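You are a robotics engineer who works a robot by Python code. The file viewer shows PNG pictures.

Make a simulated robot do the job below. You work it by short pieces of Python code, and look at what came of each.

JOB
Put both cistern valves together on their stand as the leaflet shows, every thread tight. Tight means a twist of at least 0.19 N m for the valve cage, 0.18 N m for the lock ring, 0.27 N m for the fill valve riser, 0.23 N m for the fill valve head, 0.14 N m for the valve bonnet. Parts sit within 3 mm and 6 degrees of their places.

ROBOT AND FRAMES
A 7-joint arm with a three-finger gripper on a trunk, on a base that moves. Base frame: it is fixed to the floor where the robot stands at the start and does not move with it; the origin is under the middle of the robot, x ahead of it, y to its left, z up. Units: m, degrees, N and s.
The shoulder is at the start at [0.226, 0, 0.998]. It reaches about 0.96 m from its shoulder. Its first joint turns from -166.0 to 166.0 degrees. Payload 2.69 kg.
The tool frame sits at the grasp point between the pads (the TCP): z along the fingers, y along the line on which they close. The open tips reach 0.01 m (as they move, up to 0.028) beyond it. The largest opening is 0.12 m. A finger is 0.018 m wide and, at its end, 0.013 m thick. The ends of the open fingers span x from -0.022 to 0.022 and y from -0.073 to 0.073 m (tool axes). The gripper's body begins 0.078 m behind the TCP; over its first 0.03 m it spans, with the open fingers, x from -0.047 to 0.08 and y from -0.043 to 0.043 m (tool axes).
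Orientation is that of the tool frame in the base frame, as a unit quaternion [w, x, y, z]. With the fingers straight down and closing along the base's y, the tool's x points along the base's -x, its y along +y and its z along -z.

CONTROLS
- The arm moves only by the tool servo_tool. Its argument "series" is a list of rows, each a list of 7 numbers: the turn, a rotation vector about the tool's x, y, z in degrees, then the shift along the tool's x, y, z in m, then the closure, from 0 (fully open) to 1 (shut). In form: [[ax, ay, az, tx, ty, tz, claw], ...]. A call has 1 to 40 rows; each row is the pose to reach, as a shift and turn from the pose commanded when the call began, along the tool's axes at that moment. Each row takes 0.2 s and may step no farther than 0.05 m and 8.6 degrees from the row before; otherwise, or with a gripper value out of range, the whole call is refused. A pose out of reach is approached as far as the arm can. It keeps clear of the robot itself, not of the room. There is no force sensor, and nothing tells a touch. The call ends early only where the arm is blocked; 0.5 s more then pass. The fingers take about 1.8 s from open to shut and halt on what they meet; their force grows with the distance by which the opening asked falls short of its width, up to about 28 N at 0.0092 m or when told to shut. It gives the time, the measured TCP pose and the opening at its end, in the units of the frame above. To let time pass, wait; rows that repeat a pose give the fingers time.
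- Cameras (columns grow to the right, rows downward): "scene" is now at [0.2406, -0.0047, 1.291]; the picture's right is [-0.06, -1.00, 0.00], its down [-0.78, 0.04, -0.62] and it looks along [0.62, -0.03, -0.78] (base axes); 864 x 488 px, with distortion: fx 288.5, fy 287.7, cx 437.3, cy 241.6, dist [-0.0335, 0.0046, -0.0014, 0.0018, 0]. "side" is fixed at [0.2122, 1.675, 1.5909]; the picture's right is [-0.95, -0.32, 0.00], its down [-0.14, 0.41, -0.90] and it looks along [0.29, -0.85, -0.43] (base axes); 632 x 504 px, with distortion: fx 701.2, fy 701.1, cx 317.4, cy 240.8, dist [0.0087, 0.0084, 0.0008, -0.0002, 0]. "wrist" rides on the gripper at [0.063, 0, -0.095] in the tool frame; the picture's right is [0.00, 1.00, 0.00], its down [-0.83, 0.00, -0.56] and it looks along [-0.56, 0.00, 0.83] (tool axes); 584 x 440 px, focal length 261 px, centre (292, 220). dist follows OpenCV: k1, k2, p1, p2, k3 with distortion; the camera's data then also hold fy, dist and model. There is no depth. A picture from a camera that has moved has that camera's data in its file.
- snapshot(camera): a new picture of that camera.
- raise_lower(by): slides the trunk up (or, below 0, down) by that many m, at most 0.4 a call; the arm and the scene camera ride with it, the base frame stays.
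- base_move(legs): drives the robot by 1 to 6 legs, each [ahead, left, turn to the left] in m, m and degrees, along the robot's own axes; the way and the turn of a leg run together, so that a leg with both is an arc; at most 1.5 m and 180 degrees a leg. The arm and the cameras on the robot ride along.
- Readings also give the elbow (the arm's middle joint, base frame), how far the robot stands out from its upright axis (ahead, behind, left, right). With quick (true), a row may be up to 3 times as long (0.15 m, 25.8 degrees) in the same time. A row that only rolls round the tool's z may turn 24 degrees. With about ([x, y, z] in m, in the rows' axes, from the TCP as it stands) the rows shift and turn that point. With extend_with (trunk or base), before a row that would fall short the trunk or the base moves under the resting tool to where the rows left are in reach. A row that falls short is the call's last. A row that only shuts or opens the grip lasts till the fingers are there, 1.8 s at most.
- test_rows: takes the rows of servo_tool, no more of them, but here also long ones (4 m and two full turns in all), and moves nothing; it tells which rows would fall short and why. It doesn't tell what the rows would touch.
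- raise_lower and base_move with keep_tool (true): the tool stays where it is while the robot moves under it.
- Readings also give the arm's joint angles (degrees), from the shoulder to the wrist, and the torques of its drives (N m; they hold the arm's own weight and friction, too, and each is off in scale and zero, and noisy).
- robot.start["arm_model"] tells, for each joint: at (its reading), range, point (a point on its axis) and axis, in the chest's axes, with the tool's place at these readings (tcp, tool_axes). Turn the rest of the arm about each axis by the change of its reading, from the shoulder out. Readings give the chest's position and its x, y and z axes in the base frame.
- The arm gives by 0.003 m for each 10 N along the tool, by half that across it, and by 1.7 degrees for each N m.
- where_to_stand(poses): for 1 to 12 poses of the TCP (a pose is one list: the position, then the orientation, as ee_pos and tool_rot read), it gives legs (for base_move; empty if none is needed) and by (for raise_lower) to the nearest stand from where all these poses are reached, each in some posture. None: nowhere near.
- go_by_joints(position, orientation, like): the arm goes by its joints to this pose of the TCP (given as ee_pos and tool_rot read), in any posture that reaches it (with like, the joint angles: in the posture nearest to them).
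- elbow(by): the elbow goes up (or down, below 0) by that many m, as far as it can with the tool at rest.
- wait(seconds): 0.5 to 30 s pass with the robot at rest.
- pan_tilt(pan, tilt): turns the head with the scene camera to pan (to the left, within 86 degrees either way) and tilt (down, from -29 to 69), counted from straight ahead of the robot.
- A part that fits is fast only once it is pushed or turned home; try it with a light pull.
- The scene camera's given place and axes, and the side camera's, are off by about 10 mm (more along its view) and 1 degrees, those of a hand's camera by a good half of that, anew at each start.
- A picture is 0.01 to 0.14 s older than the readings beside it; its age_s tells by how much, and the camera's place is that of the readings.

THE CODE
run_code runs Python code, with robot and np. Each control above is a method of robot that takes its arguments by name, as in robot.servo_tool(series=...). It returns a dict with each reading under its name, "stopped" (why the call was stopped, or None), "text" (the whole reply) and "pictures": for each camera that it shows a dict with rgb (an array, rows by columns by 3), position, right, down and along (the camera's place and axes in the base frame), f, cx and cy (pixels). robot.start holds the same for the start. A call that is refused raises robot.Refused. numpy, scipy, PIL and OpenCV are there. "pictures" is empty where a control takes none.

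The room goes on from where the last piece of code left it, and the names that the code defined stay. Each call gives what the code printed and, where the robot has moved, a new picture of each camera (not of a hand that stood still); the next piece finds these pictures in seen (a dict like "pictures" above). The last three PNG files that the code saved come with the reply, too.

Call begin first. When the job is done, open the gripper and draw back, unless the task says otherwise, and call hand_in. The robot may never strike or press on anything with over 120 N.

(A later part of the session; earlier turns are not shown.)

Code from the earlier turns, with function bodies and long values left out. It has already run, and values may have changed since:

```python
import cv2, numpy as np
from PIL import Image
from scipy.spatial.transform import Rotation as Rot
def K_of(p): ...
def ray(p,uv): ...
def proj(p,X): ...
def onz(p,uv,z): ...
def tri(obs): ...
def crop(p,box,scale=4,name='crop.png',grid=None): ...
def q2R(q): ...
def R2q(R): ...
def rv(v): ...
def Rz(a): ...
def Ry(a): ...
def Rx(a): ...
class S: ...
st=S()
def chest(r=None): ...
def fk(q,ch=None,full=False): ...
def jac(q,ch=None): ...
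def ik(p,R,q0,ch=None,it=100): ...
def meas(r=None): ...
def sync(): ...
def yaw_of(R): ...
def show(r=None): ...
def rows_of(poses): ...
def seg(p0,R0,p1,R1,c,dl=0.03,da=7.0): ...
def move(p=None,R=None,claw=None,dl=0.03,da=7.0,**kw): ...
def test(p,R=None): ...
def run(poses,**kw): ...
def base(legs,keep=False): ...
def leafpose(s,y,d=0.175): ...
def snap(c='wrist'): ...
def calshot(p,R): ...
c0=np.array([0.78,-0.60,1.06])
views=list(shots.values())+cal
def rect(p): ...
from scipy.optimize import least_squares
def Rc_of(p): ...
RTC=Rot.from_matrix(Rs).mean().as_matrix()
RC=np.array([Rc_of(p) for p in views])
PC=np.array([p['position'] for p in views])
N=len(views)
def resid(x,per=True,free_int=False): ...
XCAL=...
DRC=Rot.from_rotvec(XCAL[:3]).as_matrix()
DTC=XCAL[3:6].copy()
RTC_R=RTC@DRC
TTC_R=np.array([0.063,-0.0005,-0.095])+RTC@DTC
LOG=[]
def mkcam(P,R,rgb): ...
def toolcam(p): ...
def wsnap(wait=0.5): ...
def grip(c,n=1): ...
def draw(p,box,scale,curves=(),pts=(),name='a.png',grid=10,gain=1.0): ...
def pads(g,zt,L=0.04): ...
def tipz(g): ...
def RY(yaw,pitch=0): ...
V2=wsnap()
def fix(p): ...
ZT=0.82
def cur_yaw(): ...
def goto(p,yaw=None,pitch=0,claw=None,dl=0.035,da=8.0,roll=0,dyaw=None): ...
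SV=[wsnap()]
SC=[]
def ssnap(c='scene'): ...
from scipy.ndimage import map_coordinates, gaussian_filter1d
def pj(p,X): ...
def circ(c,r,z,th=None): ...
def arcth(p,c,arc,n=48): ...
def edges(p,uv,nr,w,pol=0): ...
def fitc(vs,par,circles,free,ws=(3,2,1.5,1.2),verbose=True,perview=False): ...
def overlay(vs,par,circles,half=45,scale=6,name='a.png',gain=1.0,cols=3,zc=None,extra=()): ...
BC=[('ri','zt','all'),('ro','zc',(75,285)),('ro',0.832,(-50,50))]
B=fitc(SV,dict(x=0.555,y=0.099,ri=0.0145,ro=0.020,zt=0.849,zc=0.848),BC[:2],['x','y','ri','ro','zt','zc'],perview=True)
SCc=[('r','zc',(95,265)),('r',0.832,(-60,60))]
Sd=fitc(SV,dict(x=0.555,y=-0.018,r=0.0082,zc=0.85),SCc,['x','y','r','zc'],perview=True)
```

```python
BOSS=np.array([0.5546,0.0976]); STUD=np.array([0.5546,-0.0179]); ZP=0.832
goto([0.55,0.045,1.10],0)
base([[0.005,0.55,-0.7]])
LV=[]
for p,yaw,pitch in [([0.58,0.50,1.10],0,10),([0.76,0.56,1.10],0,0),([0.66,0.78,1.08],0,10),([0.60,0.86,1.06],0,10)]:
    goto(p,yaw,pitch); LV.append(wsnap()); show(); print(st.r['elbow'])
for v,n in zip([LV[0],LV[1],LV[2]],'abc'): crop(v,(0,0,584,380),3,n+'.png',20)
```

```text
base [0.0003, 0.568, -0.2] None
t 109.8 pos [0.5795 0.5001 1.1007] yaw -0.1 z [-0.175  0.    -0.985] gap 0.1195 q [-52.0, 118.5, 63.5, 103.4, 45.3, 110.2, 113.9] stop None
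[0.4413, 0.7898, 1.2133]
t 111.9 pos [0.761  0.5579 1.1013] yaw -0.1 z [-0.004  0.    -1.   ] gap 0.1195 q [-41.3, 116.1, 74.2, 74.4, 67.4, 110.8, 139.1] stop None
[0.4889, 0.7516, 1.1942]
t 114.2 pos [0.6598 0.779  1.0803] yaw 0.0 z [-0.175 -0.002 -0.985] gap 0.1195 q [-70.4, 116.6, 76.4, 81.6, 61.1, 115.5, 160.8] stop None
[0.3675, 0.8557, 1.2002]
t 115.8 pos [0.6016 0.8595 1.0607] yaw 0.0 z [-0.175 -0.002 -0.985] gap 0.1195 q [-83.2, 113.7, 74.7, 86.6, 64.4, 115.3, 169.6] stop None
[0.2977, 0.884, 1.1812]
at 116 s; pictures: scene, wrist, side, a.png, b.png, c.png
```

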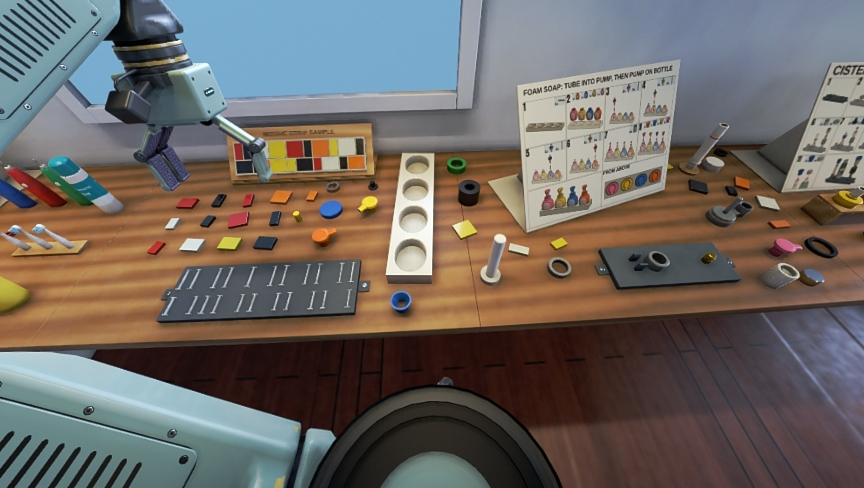

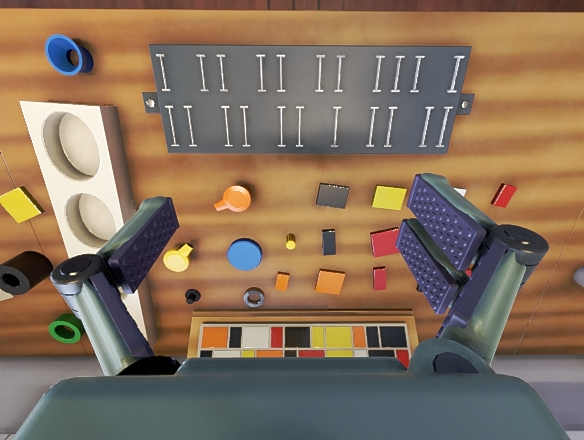

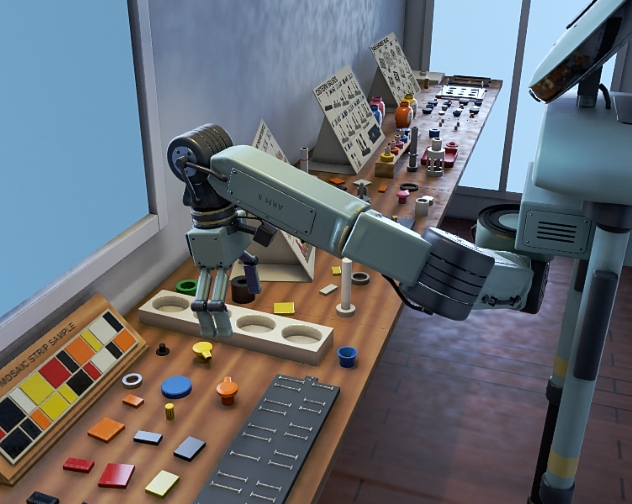

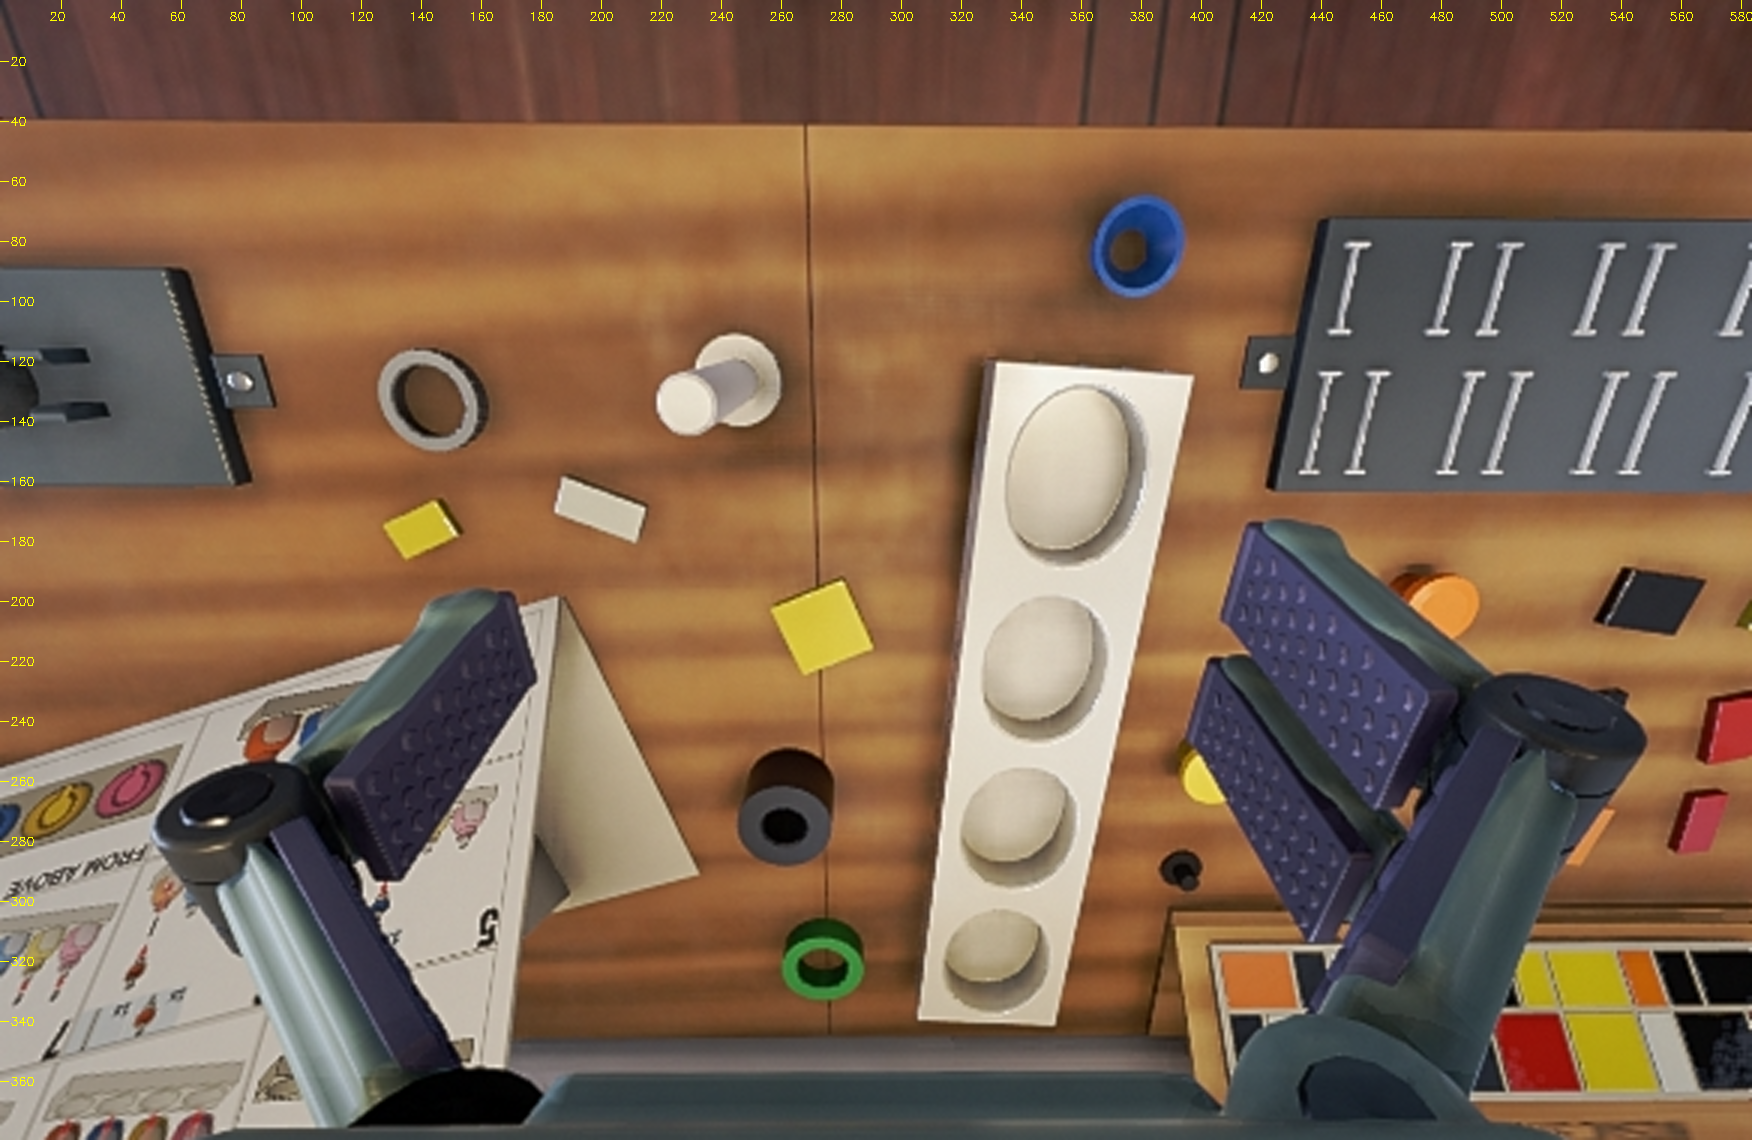

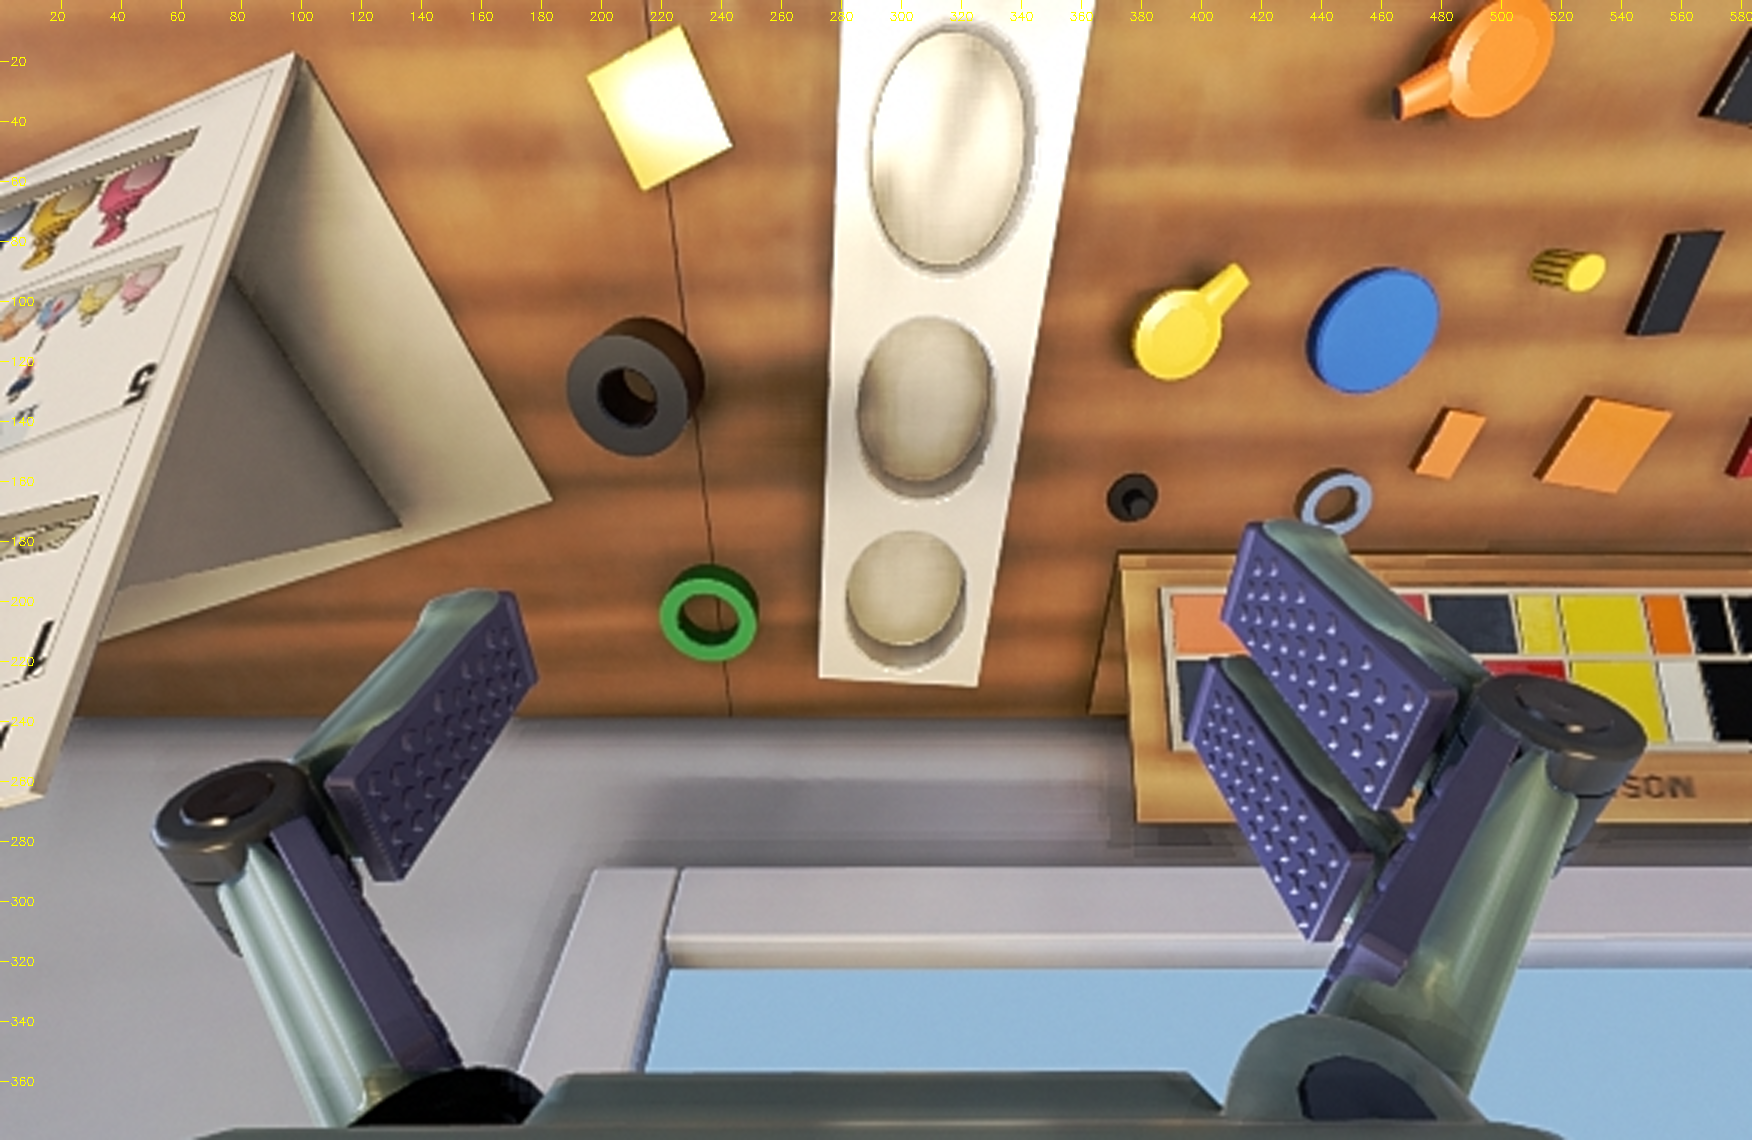

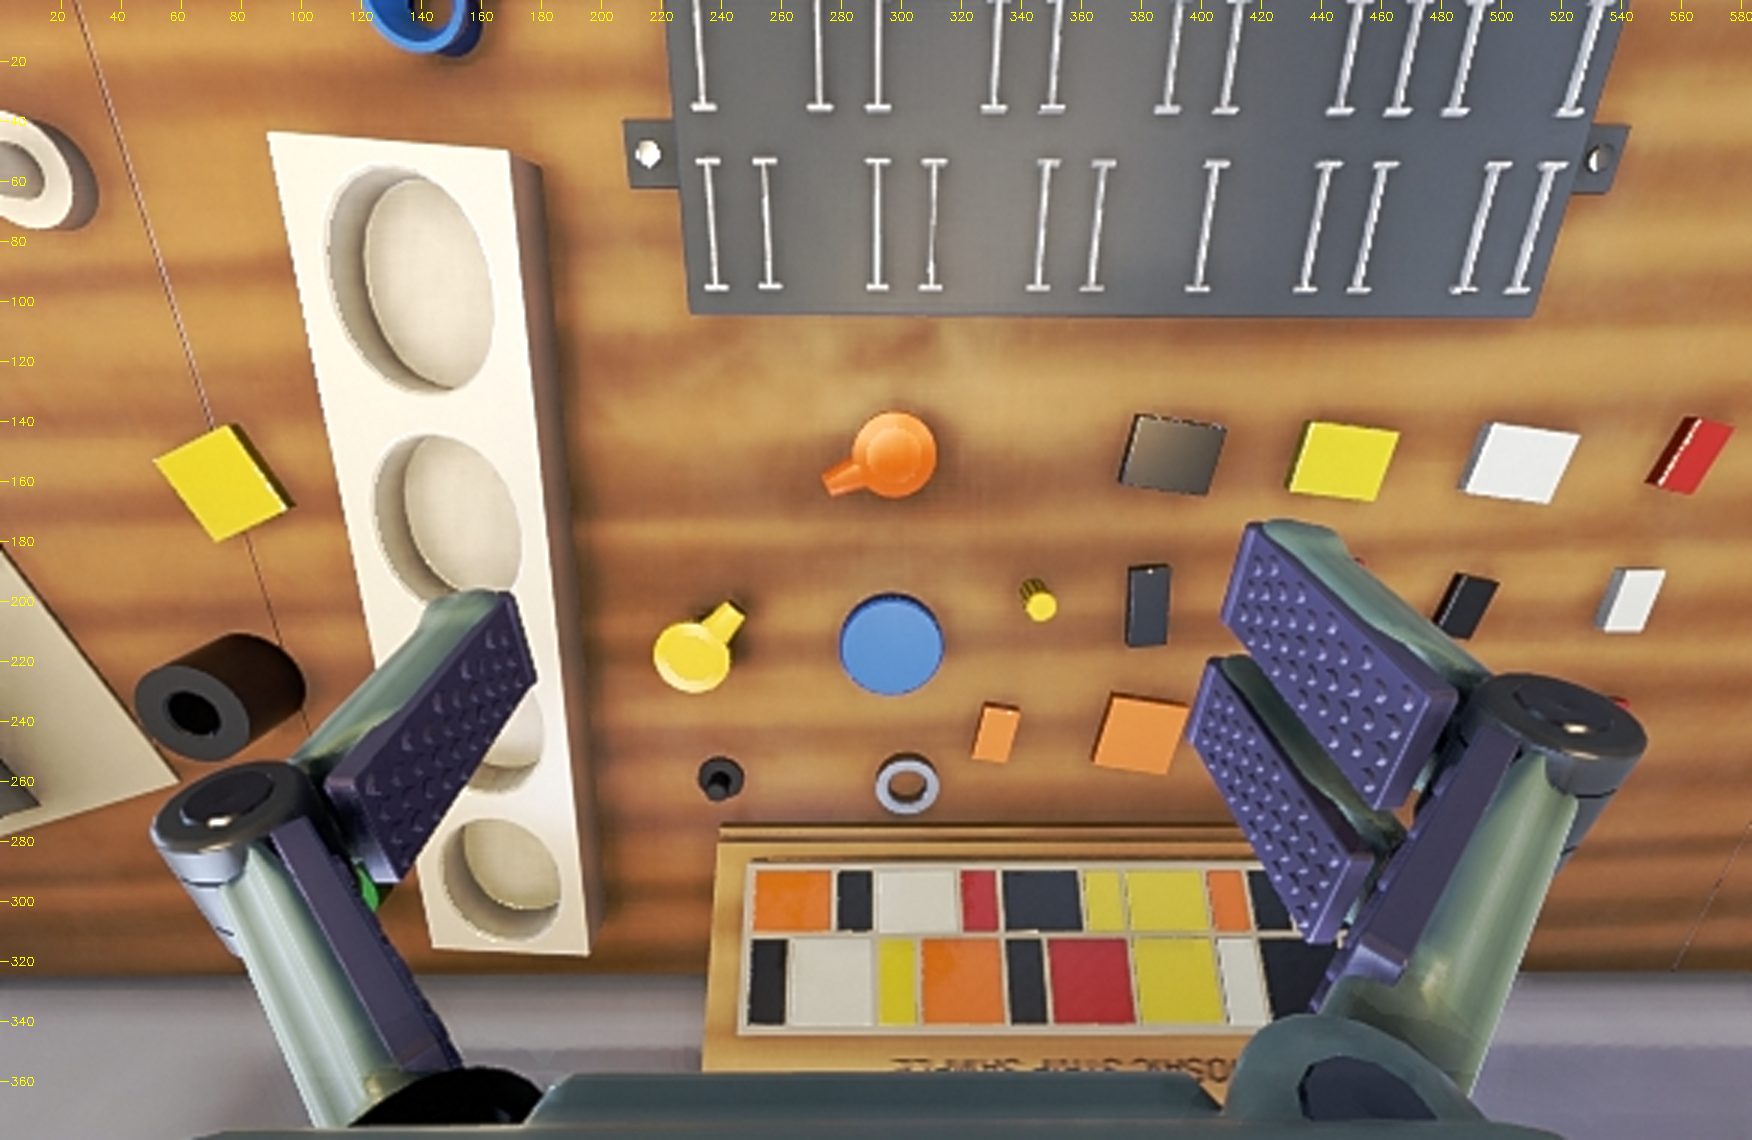

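```python
L0,L1,L2,L3=LV
print('stand corner',onz(L0,[(54,89),(77,161)],ZP),'(was 0.5074,0.190 / 0.6025,0.1919)')
for n,o in [('black float top',[(L0,(261,274.5)),(L1,(209,131.5)),(L2,(64.5,236.5))]),('green top',[(L0,(274,321.5)),(L1,(235.5,206))]),
 ('diaphragm top',[(L0,(396,292.5)),(L1,(378,167)),(L2,(238.5,262.5))]),('blue cap',[(L1,(458,110)),(L2,(297,215))]),('strainer top',[(L1,(527.5,90)),(L2,(346.5,201.5))]),
 ('weight',[(L1,(445.5,167)),(L2,(302,261.5))]),('funnel top',[(L0,(379,81.5)),(L3,(62.5,54.5))]),('mosaic stand top',[(L1,(379,273.5)),(L0,(399,387))]),('mosaic stand bot',[(L1,(373,183)),(L2,(240,274))]),
 ('rack',[(L0,(306,339)),(L1,(273,225)),(L2,(144,314.5))]),('rack',[(L0,(397,125)),(L2,(169,50))]),('tile',[(L0,(268,224.5)),(L1,(214,63)),(L2,(71.5,180))]),
 ('soap leaf foot',[(L0,(232.5,291)),(L1,(184,166)),(L2,(59,260))])]:
    print(n,tri(o))
print('rod',onz(L0,(246,126),ZT+0.01),'lock',onz(L0,(143,133),ZT+0.012),'wall',onz(L1,(250,238.5),ZT),onz(L2,(200,324.5),ZT), 'edge',onz(L0,[(20,39),(560,43)],ZT))
SC3=seen['scene']
```

```text
stand corner [[0.5069 0.1907 0.832 ]
 [0.6008 0.1906 0.832 ]] (was 0.5074,0.190 / 0.6025,0.1919)
black float top (array([0.7805, 0.4529, 0.8592]), [array([-0.2, -0. ]), array([0.3, 0. ]), array([-0.1,  0. ])])
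green top (array([0.9065, 0.4696, 0.8352]), [array([-0.4,  0.3]), array([ 0.5, -0.3])])
diaphragm top (array([0.8401, 0.6942, 0.8329]), [array([-0.9,  0.2]), array([1.3, 0.4]), array([-0.2, -0.7])])
blue cap (array([0.7592, 0.789 , 0.8271]), [array([0.1, 0.3]), array([-0.1, -0.3])])
strainer top (array([0.7319, 0.8597, 0.8425]), [array([0. , 0.2]), array([-0. , -0.1])])
weight (array([0.8414, 0.7983, 0.8288]), [array([0.1, 0.4]), array([-0.1, -0.3])])
funnel top (array([0.4979, 0.6129, 0.8472]), [array([-0.1,  0.4]), array([-0.2, -0.5])])
mosaic stand top (array([0.9877, 0.6982, 0.9093]), [array([-1.1,  0.1]), array([ 1. , -0.1])])
mosaic stand bot (array([0.8711, 0.6929, 0.8227]), [array([0., 0.]), array([-0., -0.])])
rack (array([0.9322, 0.531 , 0.8531]), [array([-0.3,  0.1]), array([ 0.3, -0.2]), array([-0. ,  0.1])])
rack (array([0.549 , 0.6423, 0.8522]), [array([-0.1,  0.2]), array([ 0. , -0.3])])
tile (array([0.705 , 0.4641, 0.8281]), [array([-0.4,  0.3]), array([ 0.6, -0.1]), array([-0.1, -0.3])])
soap leaf foot (array([0.8431, 0.394 , 0.8225]), [array([ 0.1, -0.1]), array([0. , 0.2]), array([-0.1, -0.1])])
rod [0.5521 0.4391 0.83  ] lock [0.5617 0.2948 0.832 ] wall [0.9861 0.4842 0.82  ] [0.988 0.608 0.82 ] edge [[0.4496 0.1585 0.82  ]
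 [0.4499 0.8507 0.82  ]]
at 116 s; pictures: none, as the robot has not moved
```

```python
e=XCAL[13:].reshape(N,6)
Rtrue=Rot.from_rotvec(e[:,:3]).as_matrix()@(RC@DRC); Ptrue=PC+RC@DTC+e[:,3:]
Rt=Rtrue@RTC_R.T; Pt=Ptrue-Rt@TTC_R
cmds=[leafpose(0.235,y) for y in [-0.74,-0.60,-0.46]]+[leafpose(0.15,y) for y in [-0.46,-0.60,-0.74]]+[c0,c0,c0+[0,0.03,0],c0+[0,-0.03,0],c0+[0,-0.05,-0.01],c0+[0,-0.03,0.0],c0,[0.76,-0.60,1.06],[0.76,-0.64,1.08],[0.75,-0.56,1.08],[0.74,-0.66,1.08],[0.76,-0.60,1.08],[0.66,-0.60,1.08]]
ch0=(np.array([0.1275,-0.402,0.9982]),Rz(0.27))
D={'m1':np.array([p['position']-Rc_of(p)@RTC.T@np.array([0.063,-0.0005,-0.095]) for p in views])-Pt,'m2':np.array([p['tcp'][0] for p in views])-Pt,'cmd':np.array(cmds)-Pt,'fk':np.array([fk(p['q'],ch0)[0] for p in views])-Pt}
for k,v in D.items(): print(k,'mean',v[6:].mean(0)*1e3,'std',v[6:].std(0)*1e3)
print((D['cmd']*1e3).round(1).T); print((D['fk']*1e3).round(1).T)
for w in [(0.5,0.25,0.25,0),(0.35,0.2,0.45,0),(0.3,0.15,0.3,0.25)]:
    v=sum(a*D[k] for a,k in zip(w,D)); print(w,v[6:].std(0)*1e3)
```

```text
m1 mean [ 0.0123  0.0249 -0.0249] std [0.5138 0.5873 0.3645]
m2 mean [0.2281 0.5844 0.2291] std [0.7036 0.7379 0.5141]
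cmd mean [ 1.0358  0.3536 -0.3401] std [0.4502 0.5685 0.6083]
fk mean [ 1.1984  0.8774 -0.1796] std [0.3764 0.3862 0.4797]
[[-0.7 -0.1  2.  -0.3 -0.4 -0.2  0.8  1.2  1.8  0.9  0.6  0.8  1.   1.3  2.   0.5  0.8  1.2  0.5]
 [ 0.5  0.8 -0.7 -0.3  0.7  0.8 -0.2  0.1 -0.2 -0.4  0.   0.1 -0.2  0.3  1.1  1.1  1.   1.3  0.5]
 [-2.2 -2.8 -0.5 -0.6 -1.6 -0.1 -1.1 -0.9 -0.8 -0.5 -0.1  0.1 -0.2  0.6 -0.3 -0.4 -0.9 -1.   1. ]]
[[ 1.2  0.7  1.   0.7  0.8  1.1  0.8  1.4  1.4  1.8  1.1  1.   1.6  1.6  1.   1.5  1.2  0.6  0.7]
 [ 1.7  0.5  1.6  0.7  1.4  1.2  0.8  0.9  0.7  1.7  0.5  0.7  1.3  1.   1.1  0.5  1.2  0.7  0.1]
 [-0.7 -2.  -1.4  0.7 -0.9 -1.3 -0.3  0.4  0.1 -0.4  0.6 -0.7  0.6 -0.4  0.3 -0.8 -0.6 -0.7 -0.4]]
(0.5, 0.25, 0.25, 0) [0.2936 0.272  0.2414]
(0.35, 0.2, 0.45, 0) [0.2985 0.2734 0.2993]
(0.3, 0.15, 0.3, 0.25) [0.254  0.1826 0.2431]
at 116 s; pictures: none, as the robot has not moved
```

```python
st.n=1
def sync():
    st.p,st.R=meas(); st.n=1
def upd(p,R,w=1.0):
    st.n+=w; a=max(w/st.n,0.08*w)
    st.p=st.p+a*(p-st.p); st.R=Rot.from_rotvec(a*Rot.from_matrix(R@st.R.T).as_rotvec()).as_matrix()@st.R
def wsnap(wait=0.5,free=True):
    if wait: st.r=robot.wait(seconds=wait)
    p=robot.snapshot(camera='wrist')['pictures']['wrist']
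    Rc=Rc_of(p); R1=Rc@RTC.T; p1=p['position']-R1@np.array([0.063,-0.0005,-0.095])
    p2,R2=meas()
    R=Rot.from_matrix([R1,R2]).mean([0.7,0.3]).as_matrix(); t=0.67*p1+0.33*p2
    cmd=(st.p.copy(),st.R.copy())
    if free and np.linalg.norm(t-st.p)<0.003:
        wc=0.35*min(1,st.n/5)
        t0,R0=t,R
        t=(1-wc)*t+wc*st.p; R=Rot.from_matrix([R,st.R]).mean([1-wc,wc]).as_matrix()
        upd(t0,R0,2.0)
    c=mkcam(t+R@TTC_R,R@RTC_R,p['rgb']); c.update(tcp=(t,R),gap=st.r['finger_gap'],q=st.r['joint angles'],cmd=cmd,m1=(p1,R1),m2=(p2,R2),chest=chest(),base=st.r['robot x, y, heading'],tau=st.r['joint torques'],t=st.r['time'])
    LOG.append(c); return c
def base_to(x,y,keep=False):
    bx,by,h=st.r['robot x, y, heading']; d=Rz(-h)[:2,:2]@np.array([x-bx,y-by])
    return base([[float(d[0]),float(d[1]),float(-h)]],keep)
def cl(g): return float(np.clip(1-g/0.12,0,1))
def look(c,z,yaw,off=0.0,pitch=0):
    """put the tool so that point c lies 'off' toward the camera side of the tool axis"""
    R=RY(yaw); goto(np.r_[np.array(c[:2])-off*R[:2,0],z],yaw,pitch); return wsnap()
goto([0.55,0.56,1.10],0)
base_to(0,-0.14)
c=onz(V2,(364,115),ZT+.006); print(c)
goto([c[0],c[1],1.06],0)
vs=[look(c,0.92,0),look(c,0.92,-55)]; show()
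RC_=[('ri','zt',(100,260)),('ro','zt',(90,270)),('ri','zt',(-80,80)),('ro',ZT,(-60,60))]
G=fitc(vs,dict(x=c[0],y=c[1],ri=0.0205,ro=0.027,zt=0.827),RC_,['x','y','ri','ro','zt'],ws=(5,3,2,1.5))
overlay(vs,G,RC_,half=55,scale=7,gain=1.6)
```

```text
base [0.0063, -0.1293, 0.8] None
[ 0.5789 -0.3266  0.826 ]
t 129.5 pos [ 0.5802 -0.3264  0.9202] yaw -55.0 z [-0.001 -0.002 -1.   ] gap 0.1195 q [-31.7, 99.8, 75.4, 121.0, 74.0, 97.2, 144.3] stop None
{'x': 0.5786, 'y': -0.3259, 'ri': 0.0208, 'ro': 0.0276, 'zt': 0.828} n 172 med px 0.18
at 129 s; pictures: scene, wrist, side, a.png
```

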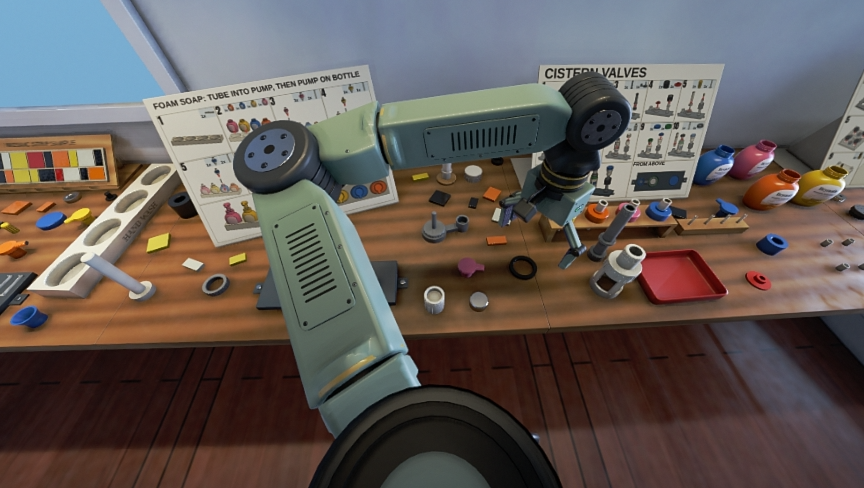

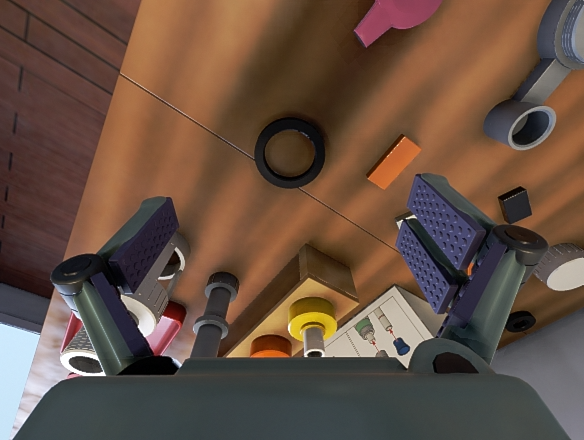

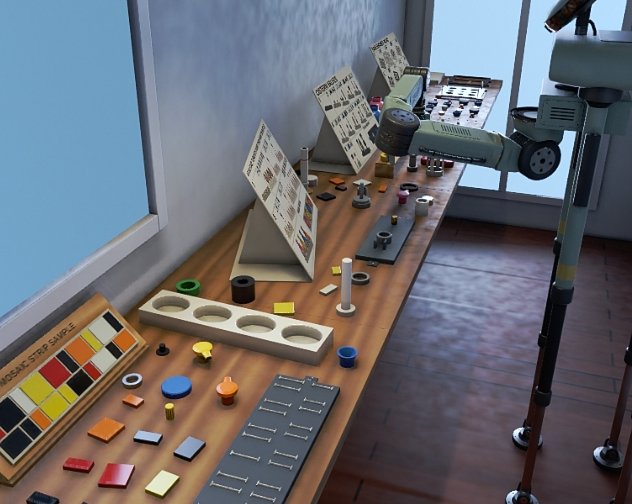

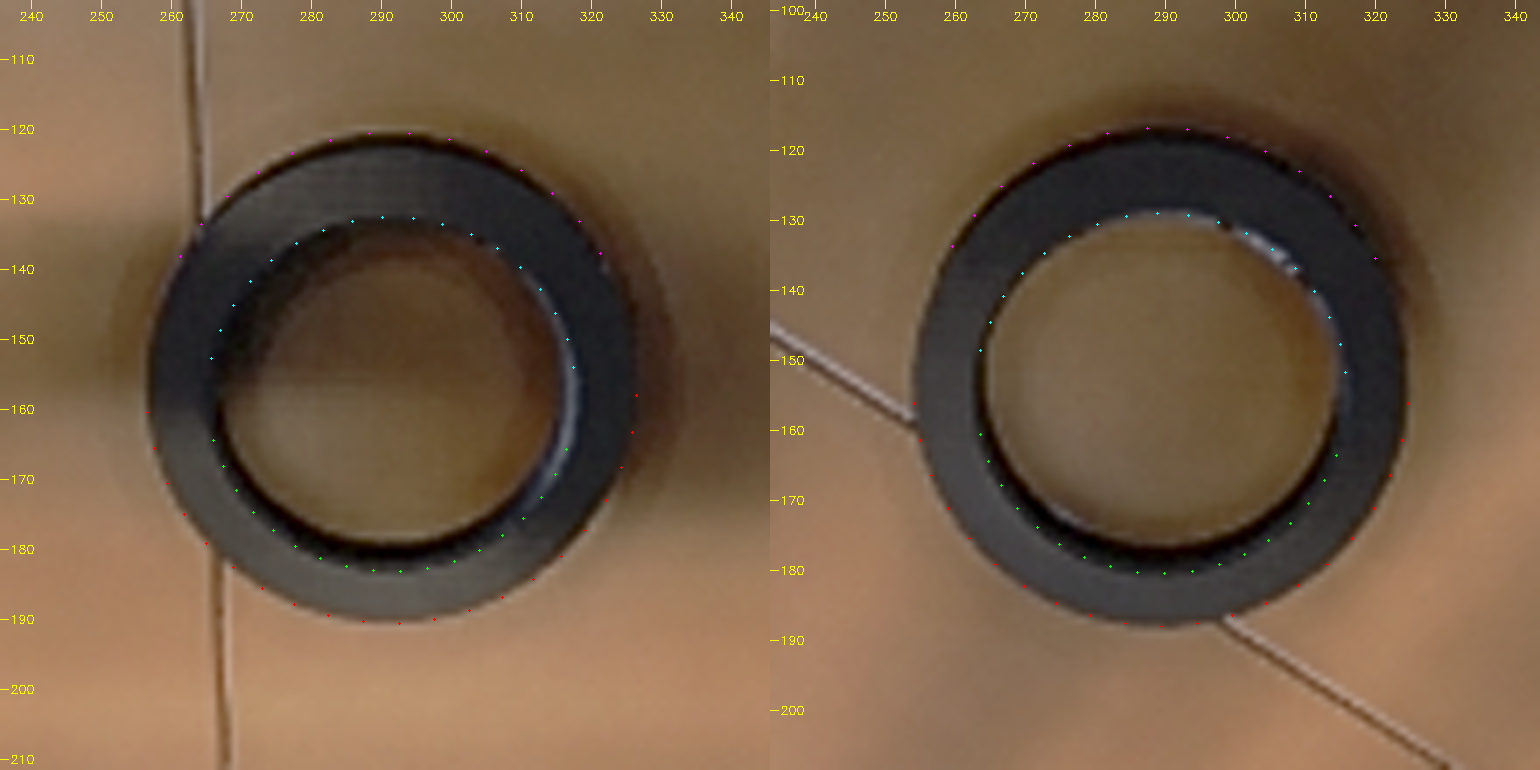

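```python
def tau_avg(n=2):
    T=[]
    for k in range(n):
        st.r=robot.wait(seconds=0.5); T.append(st.r['joint torques'])
    return np.mean(T,0)
def step(p,R=None,claw=None,pr=True):
    move(p,R,claw,dl=0.004,da=4)
    m=meas(); d=(m[0]-st.p)*1e3; f=(fk(st.r['joint angles'])[0]-st.p)*1e3
    a=np.degrees(Rot.from_matrix(m[1]@st.R.T).as_rotvec())
    if pr: print('cmd',st.p.round(4),'d',d.round(1),'fk',f.round(1),'rot',a.round(1),'gap',st.r['finger_gap'],'tau',st.r['joint torques'])
    return d
c=np.array([G['x'],G['y']])
goto([c[0],c[1],0.90],-10,claw=cl(0.072))
move([c[0],c[1],0.856],dl=0.01); v=wsnap()
for z in np.arange(0.851,0.8405,-0.001):
    d=step([c[0],c[1],z])
    if d[2]>2.8: break
step([c[0],c[1],0.85])
```

```text
cmd [ 0.5786 -0.3259  0.851 ] d [0.8 0.6 0.3] fk [ 0.1  0.8 -0.6] rot [0.1 0.  0. ] gap 0.0718 tau [-1.23, 9.17, -5.67, -2.33, 0.1, -0.14, 0.07]
cmd [ 0.5786 -0.3259  0.85  ] d [1.9 0.8 0.4] fk [ 0.7  0.5 -0.5] rot [0.1 0.  0. ] gap 0.0718 tau [-0.92, 9.5, -5.57, -2.47, 0.1, -0.14, 0.06]
cmd [ 0.5786 -0.3259  0.849 ] d [0.2 0.8 0.1] fk [ 1.   0.5 -0.1] rot [0.1 0.  0. ] gap 0.0718 tau [-1.12, 9.18, -5.76, -2.39, 0.12, -0.12, 0.06]
cmd [ 0.5786 -0.3259  0.848 ] d [ 1.6 -0.   0.2] fk [ 0.3 -1.2 -0.6] rot [0.1 0.  0. ] gap 0.0718 tau [-1.08, 9.31, -5.61, -3.18, 0.11, -0.06, 0.07]
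cmd [ 0.5786 -0.3259  0.847 ] d [ 1.2  2.6 -1.1] fk [ 0.3  0.3 -0.7] rot [-0.  -0.1  0. ] gap 0.0718 tau [-1.68, 9.15, -5.77, -2.16, 0.12, -0.14, 0.12]
cmd [ 0.5786 -0.3259  0.846 ] d [ 0.7  1.5 -1. ] fk [ 0.7  0.2 -0.3] rot [-0.  0.  0.] gap 0.0718 tau [-1.13, 9.23, -5.73, -2.5, 0.06, -0.13, 0.1]
cmd [ 0.5786 -0.3259  0.845 ] d [0.9 1.3 0.7] fk [ 0.6  0.1 -0.2] rot [-0.  -0.1  0. ] gap 0.0718 tau [-1.66, 9.07, -5.76, -2.2, -0.06, -0.1, 0.13]
cmd [ 0.5786 -0.3259  0.844 ] d [0.4 1.3 1.6] fk [0.4 0.1 0.9] rot [-0.  -0.1  0. ] gap 0.0718 tau [-0.31, 9.55, -4.74, -1.73, -0.35, 0.07, 0.04]
cmd [ 0.5786 -0.3259  0.843 ] d [0.4 1.3 2.6] fk [0.2 0.5 1.3] rot [-0.  -0.1  0. ] gap 0.0718 tau [-0.32, 8.45, -4.2, -2.33, 0.13, -0.24, 0.14]
cmd [ 0.5786 -0.3259  0.842 ] d [0.4 1.2 3.6] fk [0.3 0.5 2.7] rot [-0.  0.  0.] gap 0.072 tau [-0.66, 8.5, -3.77, -3.41, 0.71, -0.16, 0.19]
cmd [ 0.5786 -0.3259  0.85  ] d [-0.   0.8  0.4] fk [ 0.5 -0.1 -1.1] rot [0.1 0.  0. ] gap 0.0714 tau [-1.25, 9.61, -5.73, -3.15, 0.02, -0.01, 0.08]
at 138 s; pictures: scene, wrist, side
```

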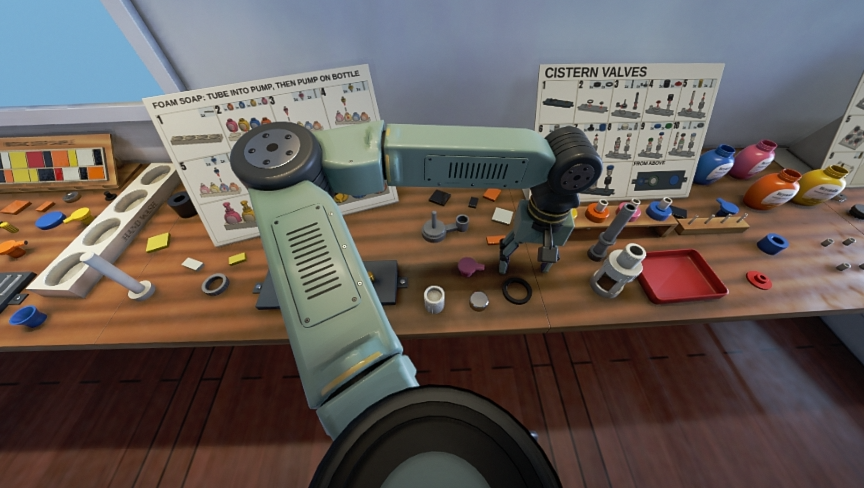

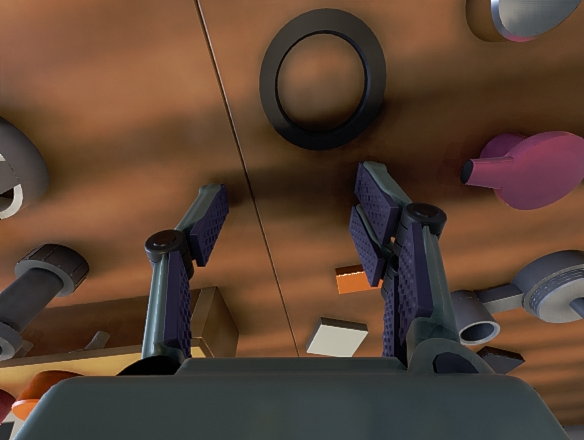

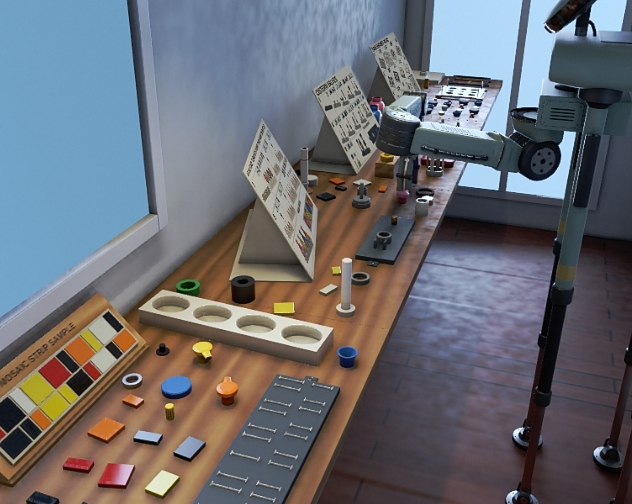

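```python
print(v['tcp'],v['gap'],v['t'])
draw(v,(100,0,480,330),3,[circ((G['x'],G['y']),0.0276,0.828)],name='a.png',grid=20,gain=1.4)
v2=wsnap(); print(onz(v2,(323,80),0.826))
```

```text
(array([ 0.5796, -0.3258,  0.8561]), array([[-0.9847,  0.1742,  0.0016],
       [ 0.1742,  0.9847,  0.0007],
       [-0.0014,  0.0009, -1.    ]])) 0.0718 133.0
[ 0.5216 -0.3012  0.826 ]
at 139 s; pictures: scene, wrist, side, a.png
```

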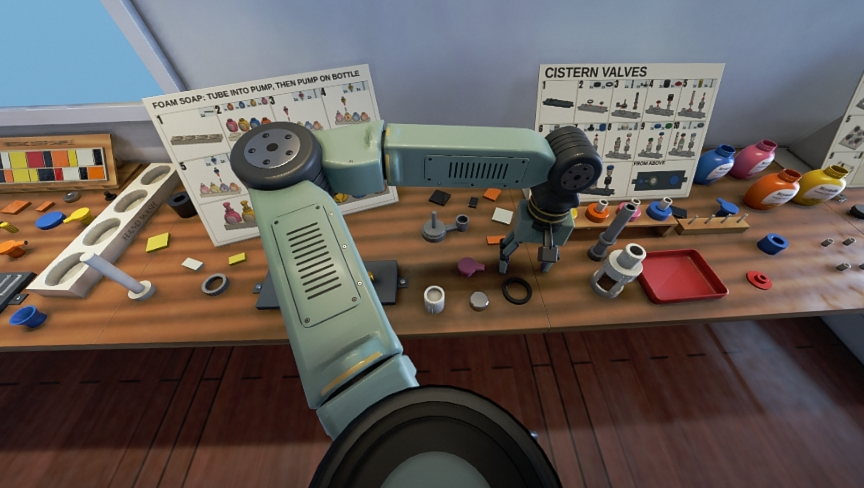

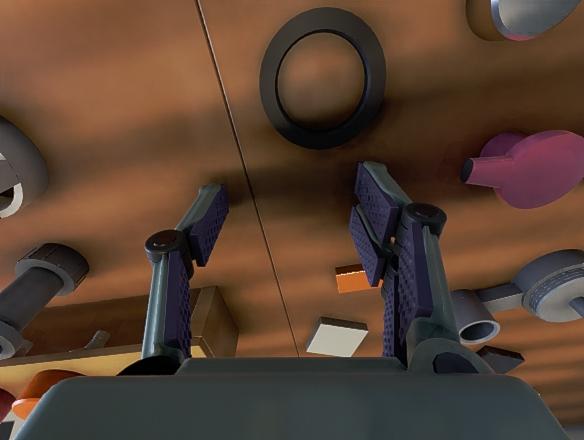

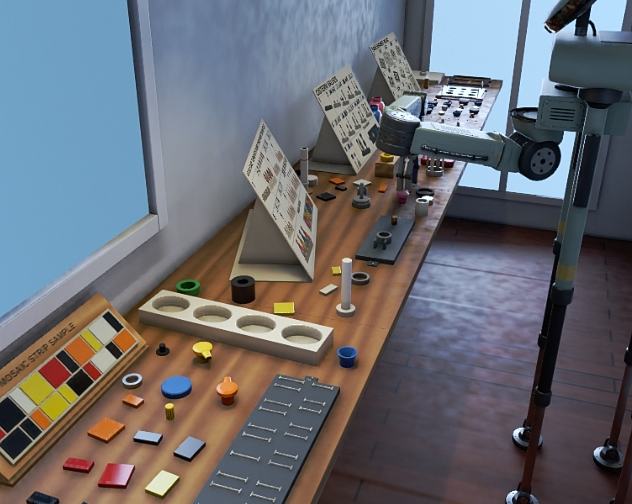

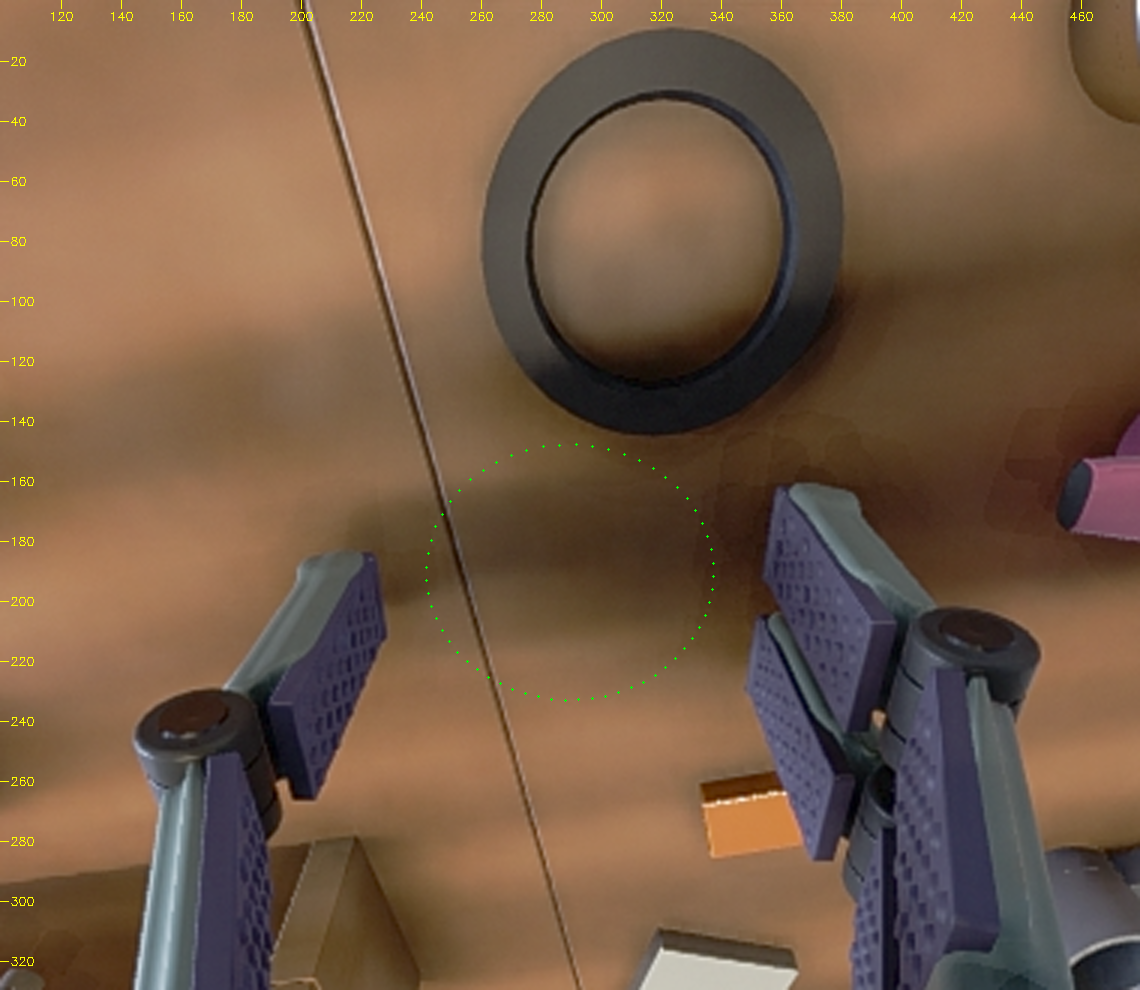

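```python
ZT=0.8207
move([c[0],c[1],0.90],dl=0.02)
c=np.array([0.5216,-0.3012])
vs=[look(c,0.90,-10),look(c,0.90,-65)]; show()
RC_=[('ri','zt',(-80,80)),('ro','zt',(90,270)),('ro',ZT,(-60,60))]
G=fitc(vs,dict(x=c[0],y=c[1],ri=0.0205,ro=0.0276,zt=0.828),RC_,['x','y','ri','ro','zt'],ws=(5,3,2,1.5))
c=np.array([G['x'],G['y']])
move([c[0],c[1],0.86],dl=0.01); v=wsnap()
G2=fitc([v],G,RC_,['x','y'],ws=(4,2,1.5))
overlay(vs+[v],G2,RC_,half=60,scale=5,gain=1.6)
```

```text
t 143.3 pos [ 0.5218 -0.3011  0.9004] yaw -65.0 z [-0.003 -0.005 -1.   ] gap 0.0714 q [-36.5, 97.0, 73.6, 133.1, 73.5, 96.8, 146.9] stop None
{'x': 0.5252, 'y': -0.3021, 'ri': 0.021, 'ro': 0.0284, 'zt': 0.8251} n 128 med px 0.23 
{'x': 0.5259, 'y': -0.3019, 'ri': 0.021, 'ro': 0.0284, 'zt': 0.8251} n 63 med px 0.25
at 145 s; pictures: scene, wrist, side, a.png
```

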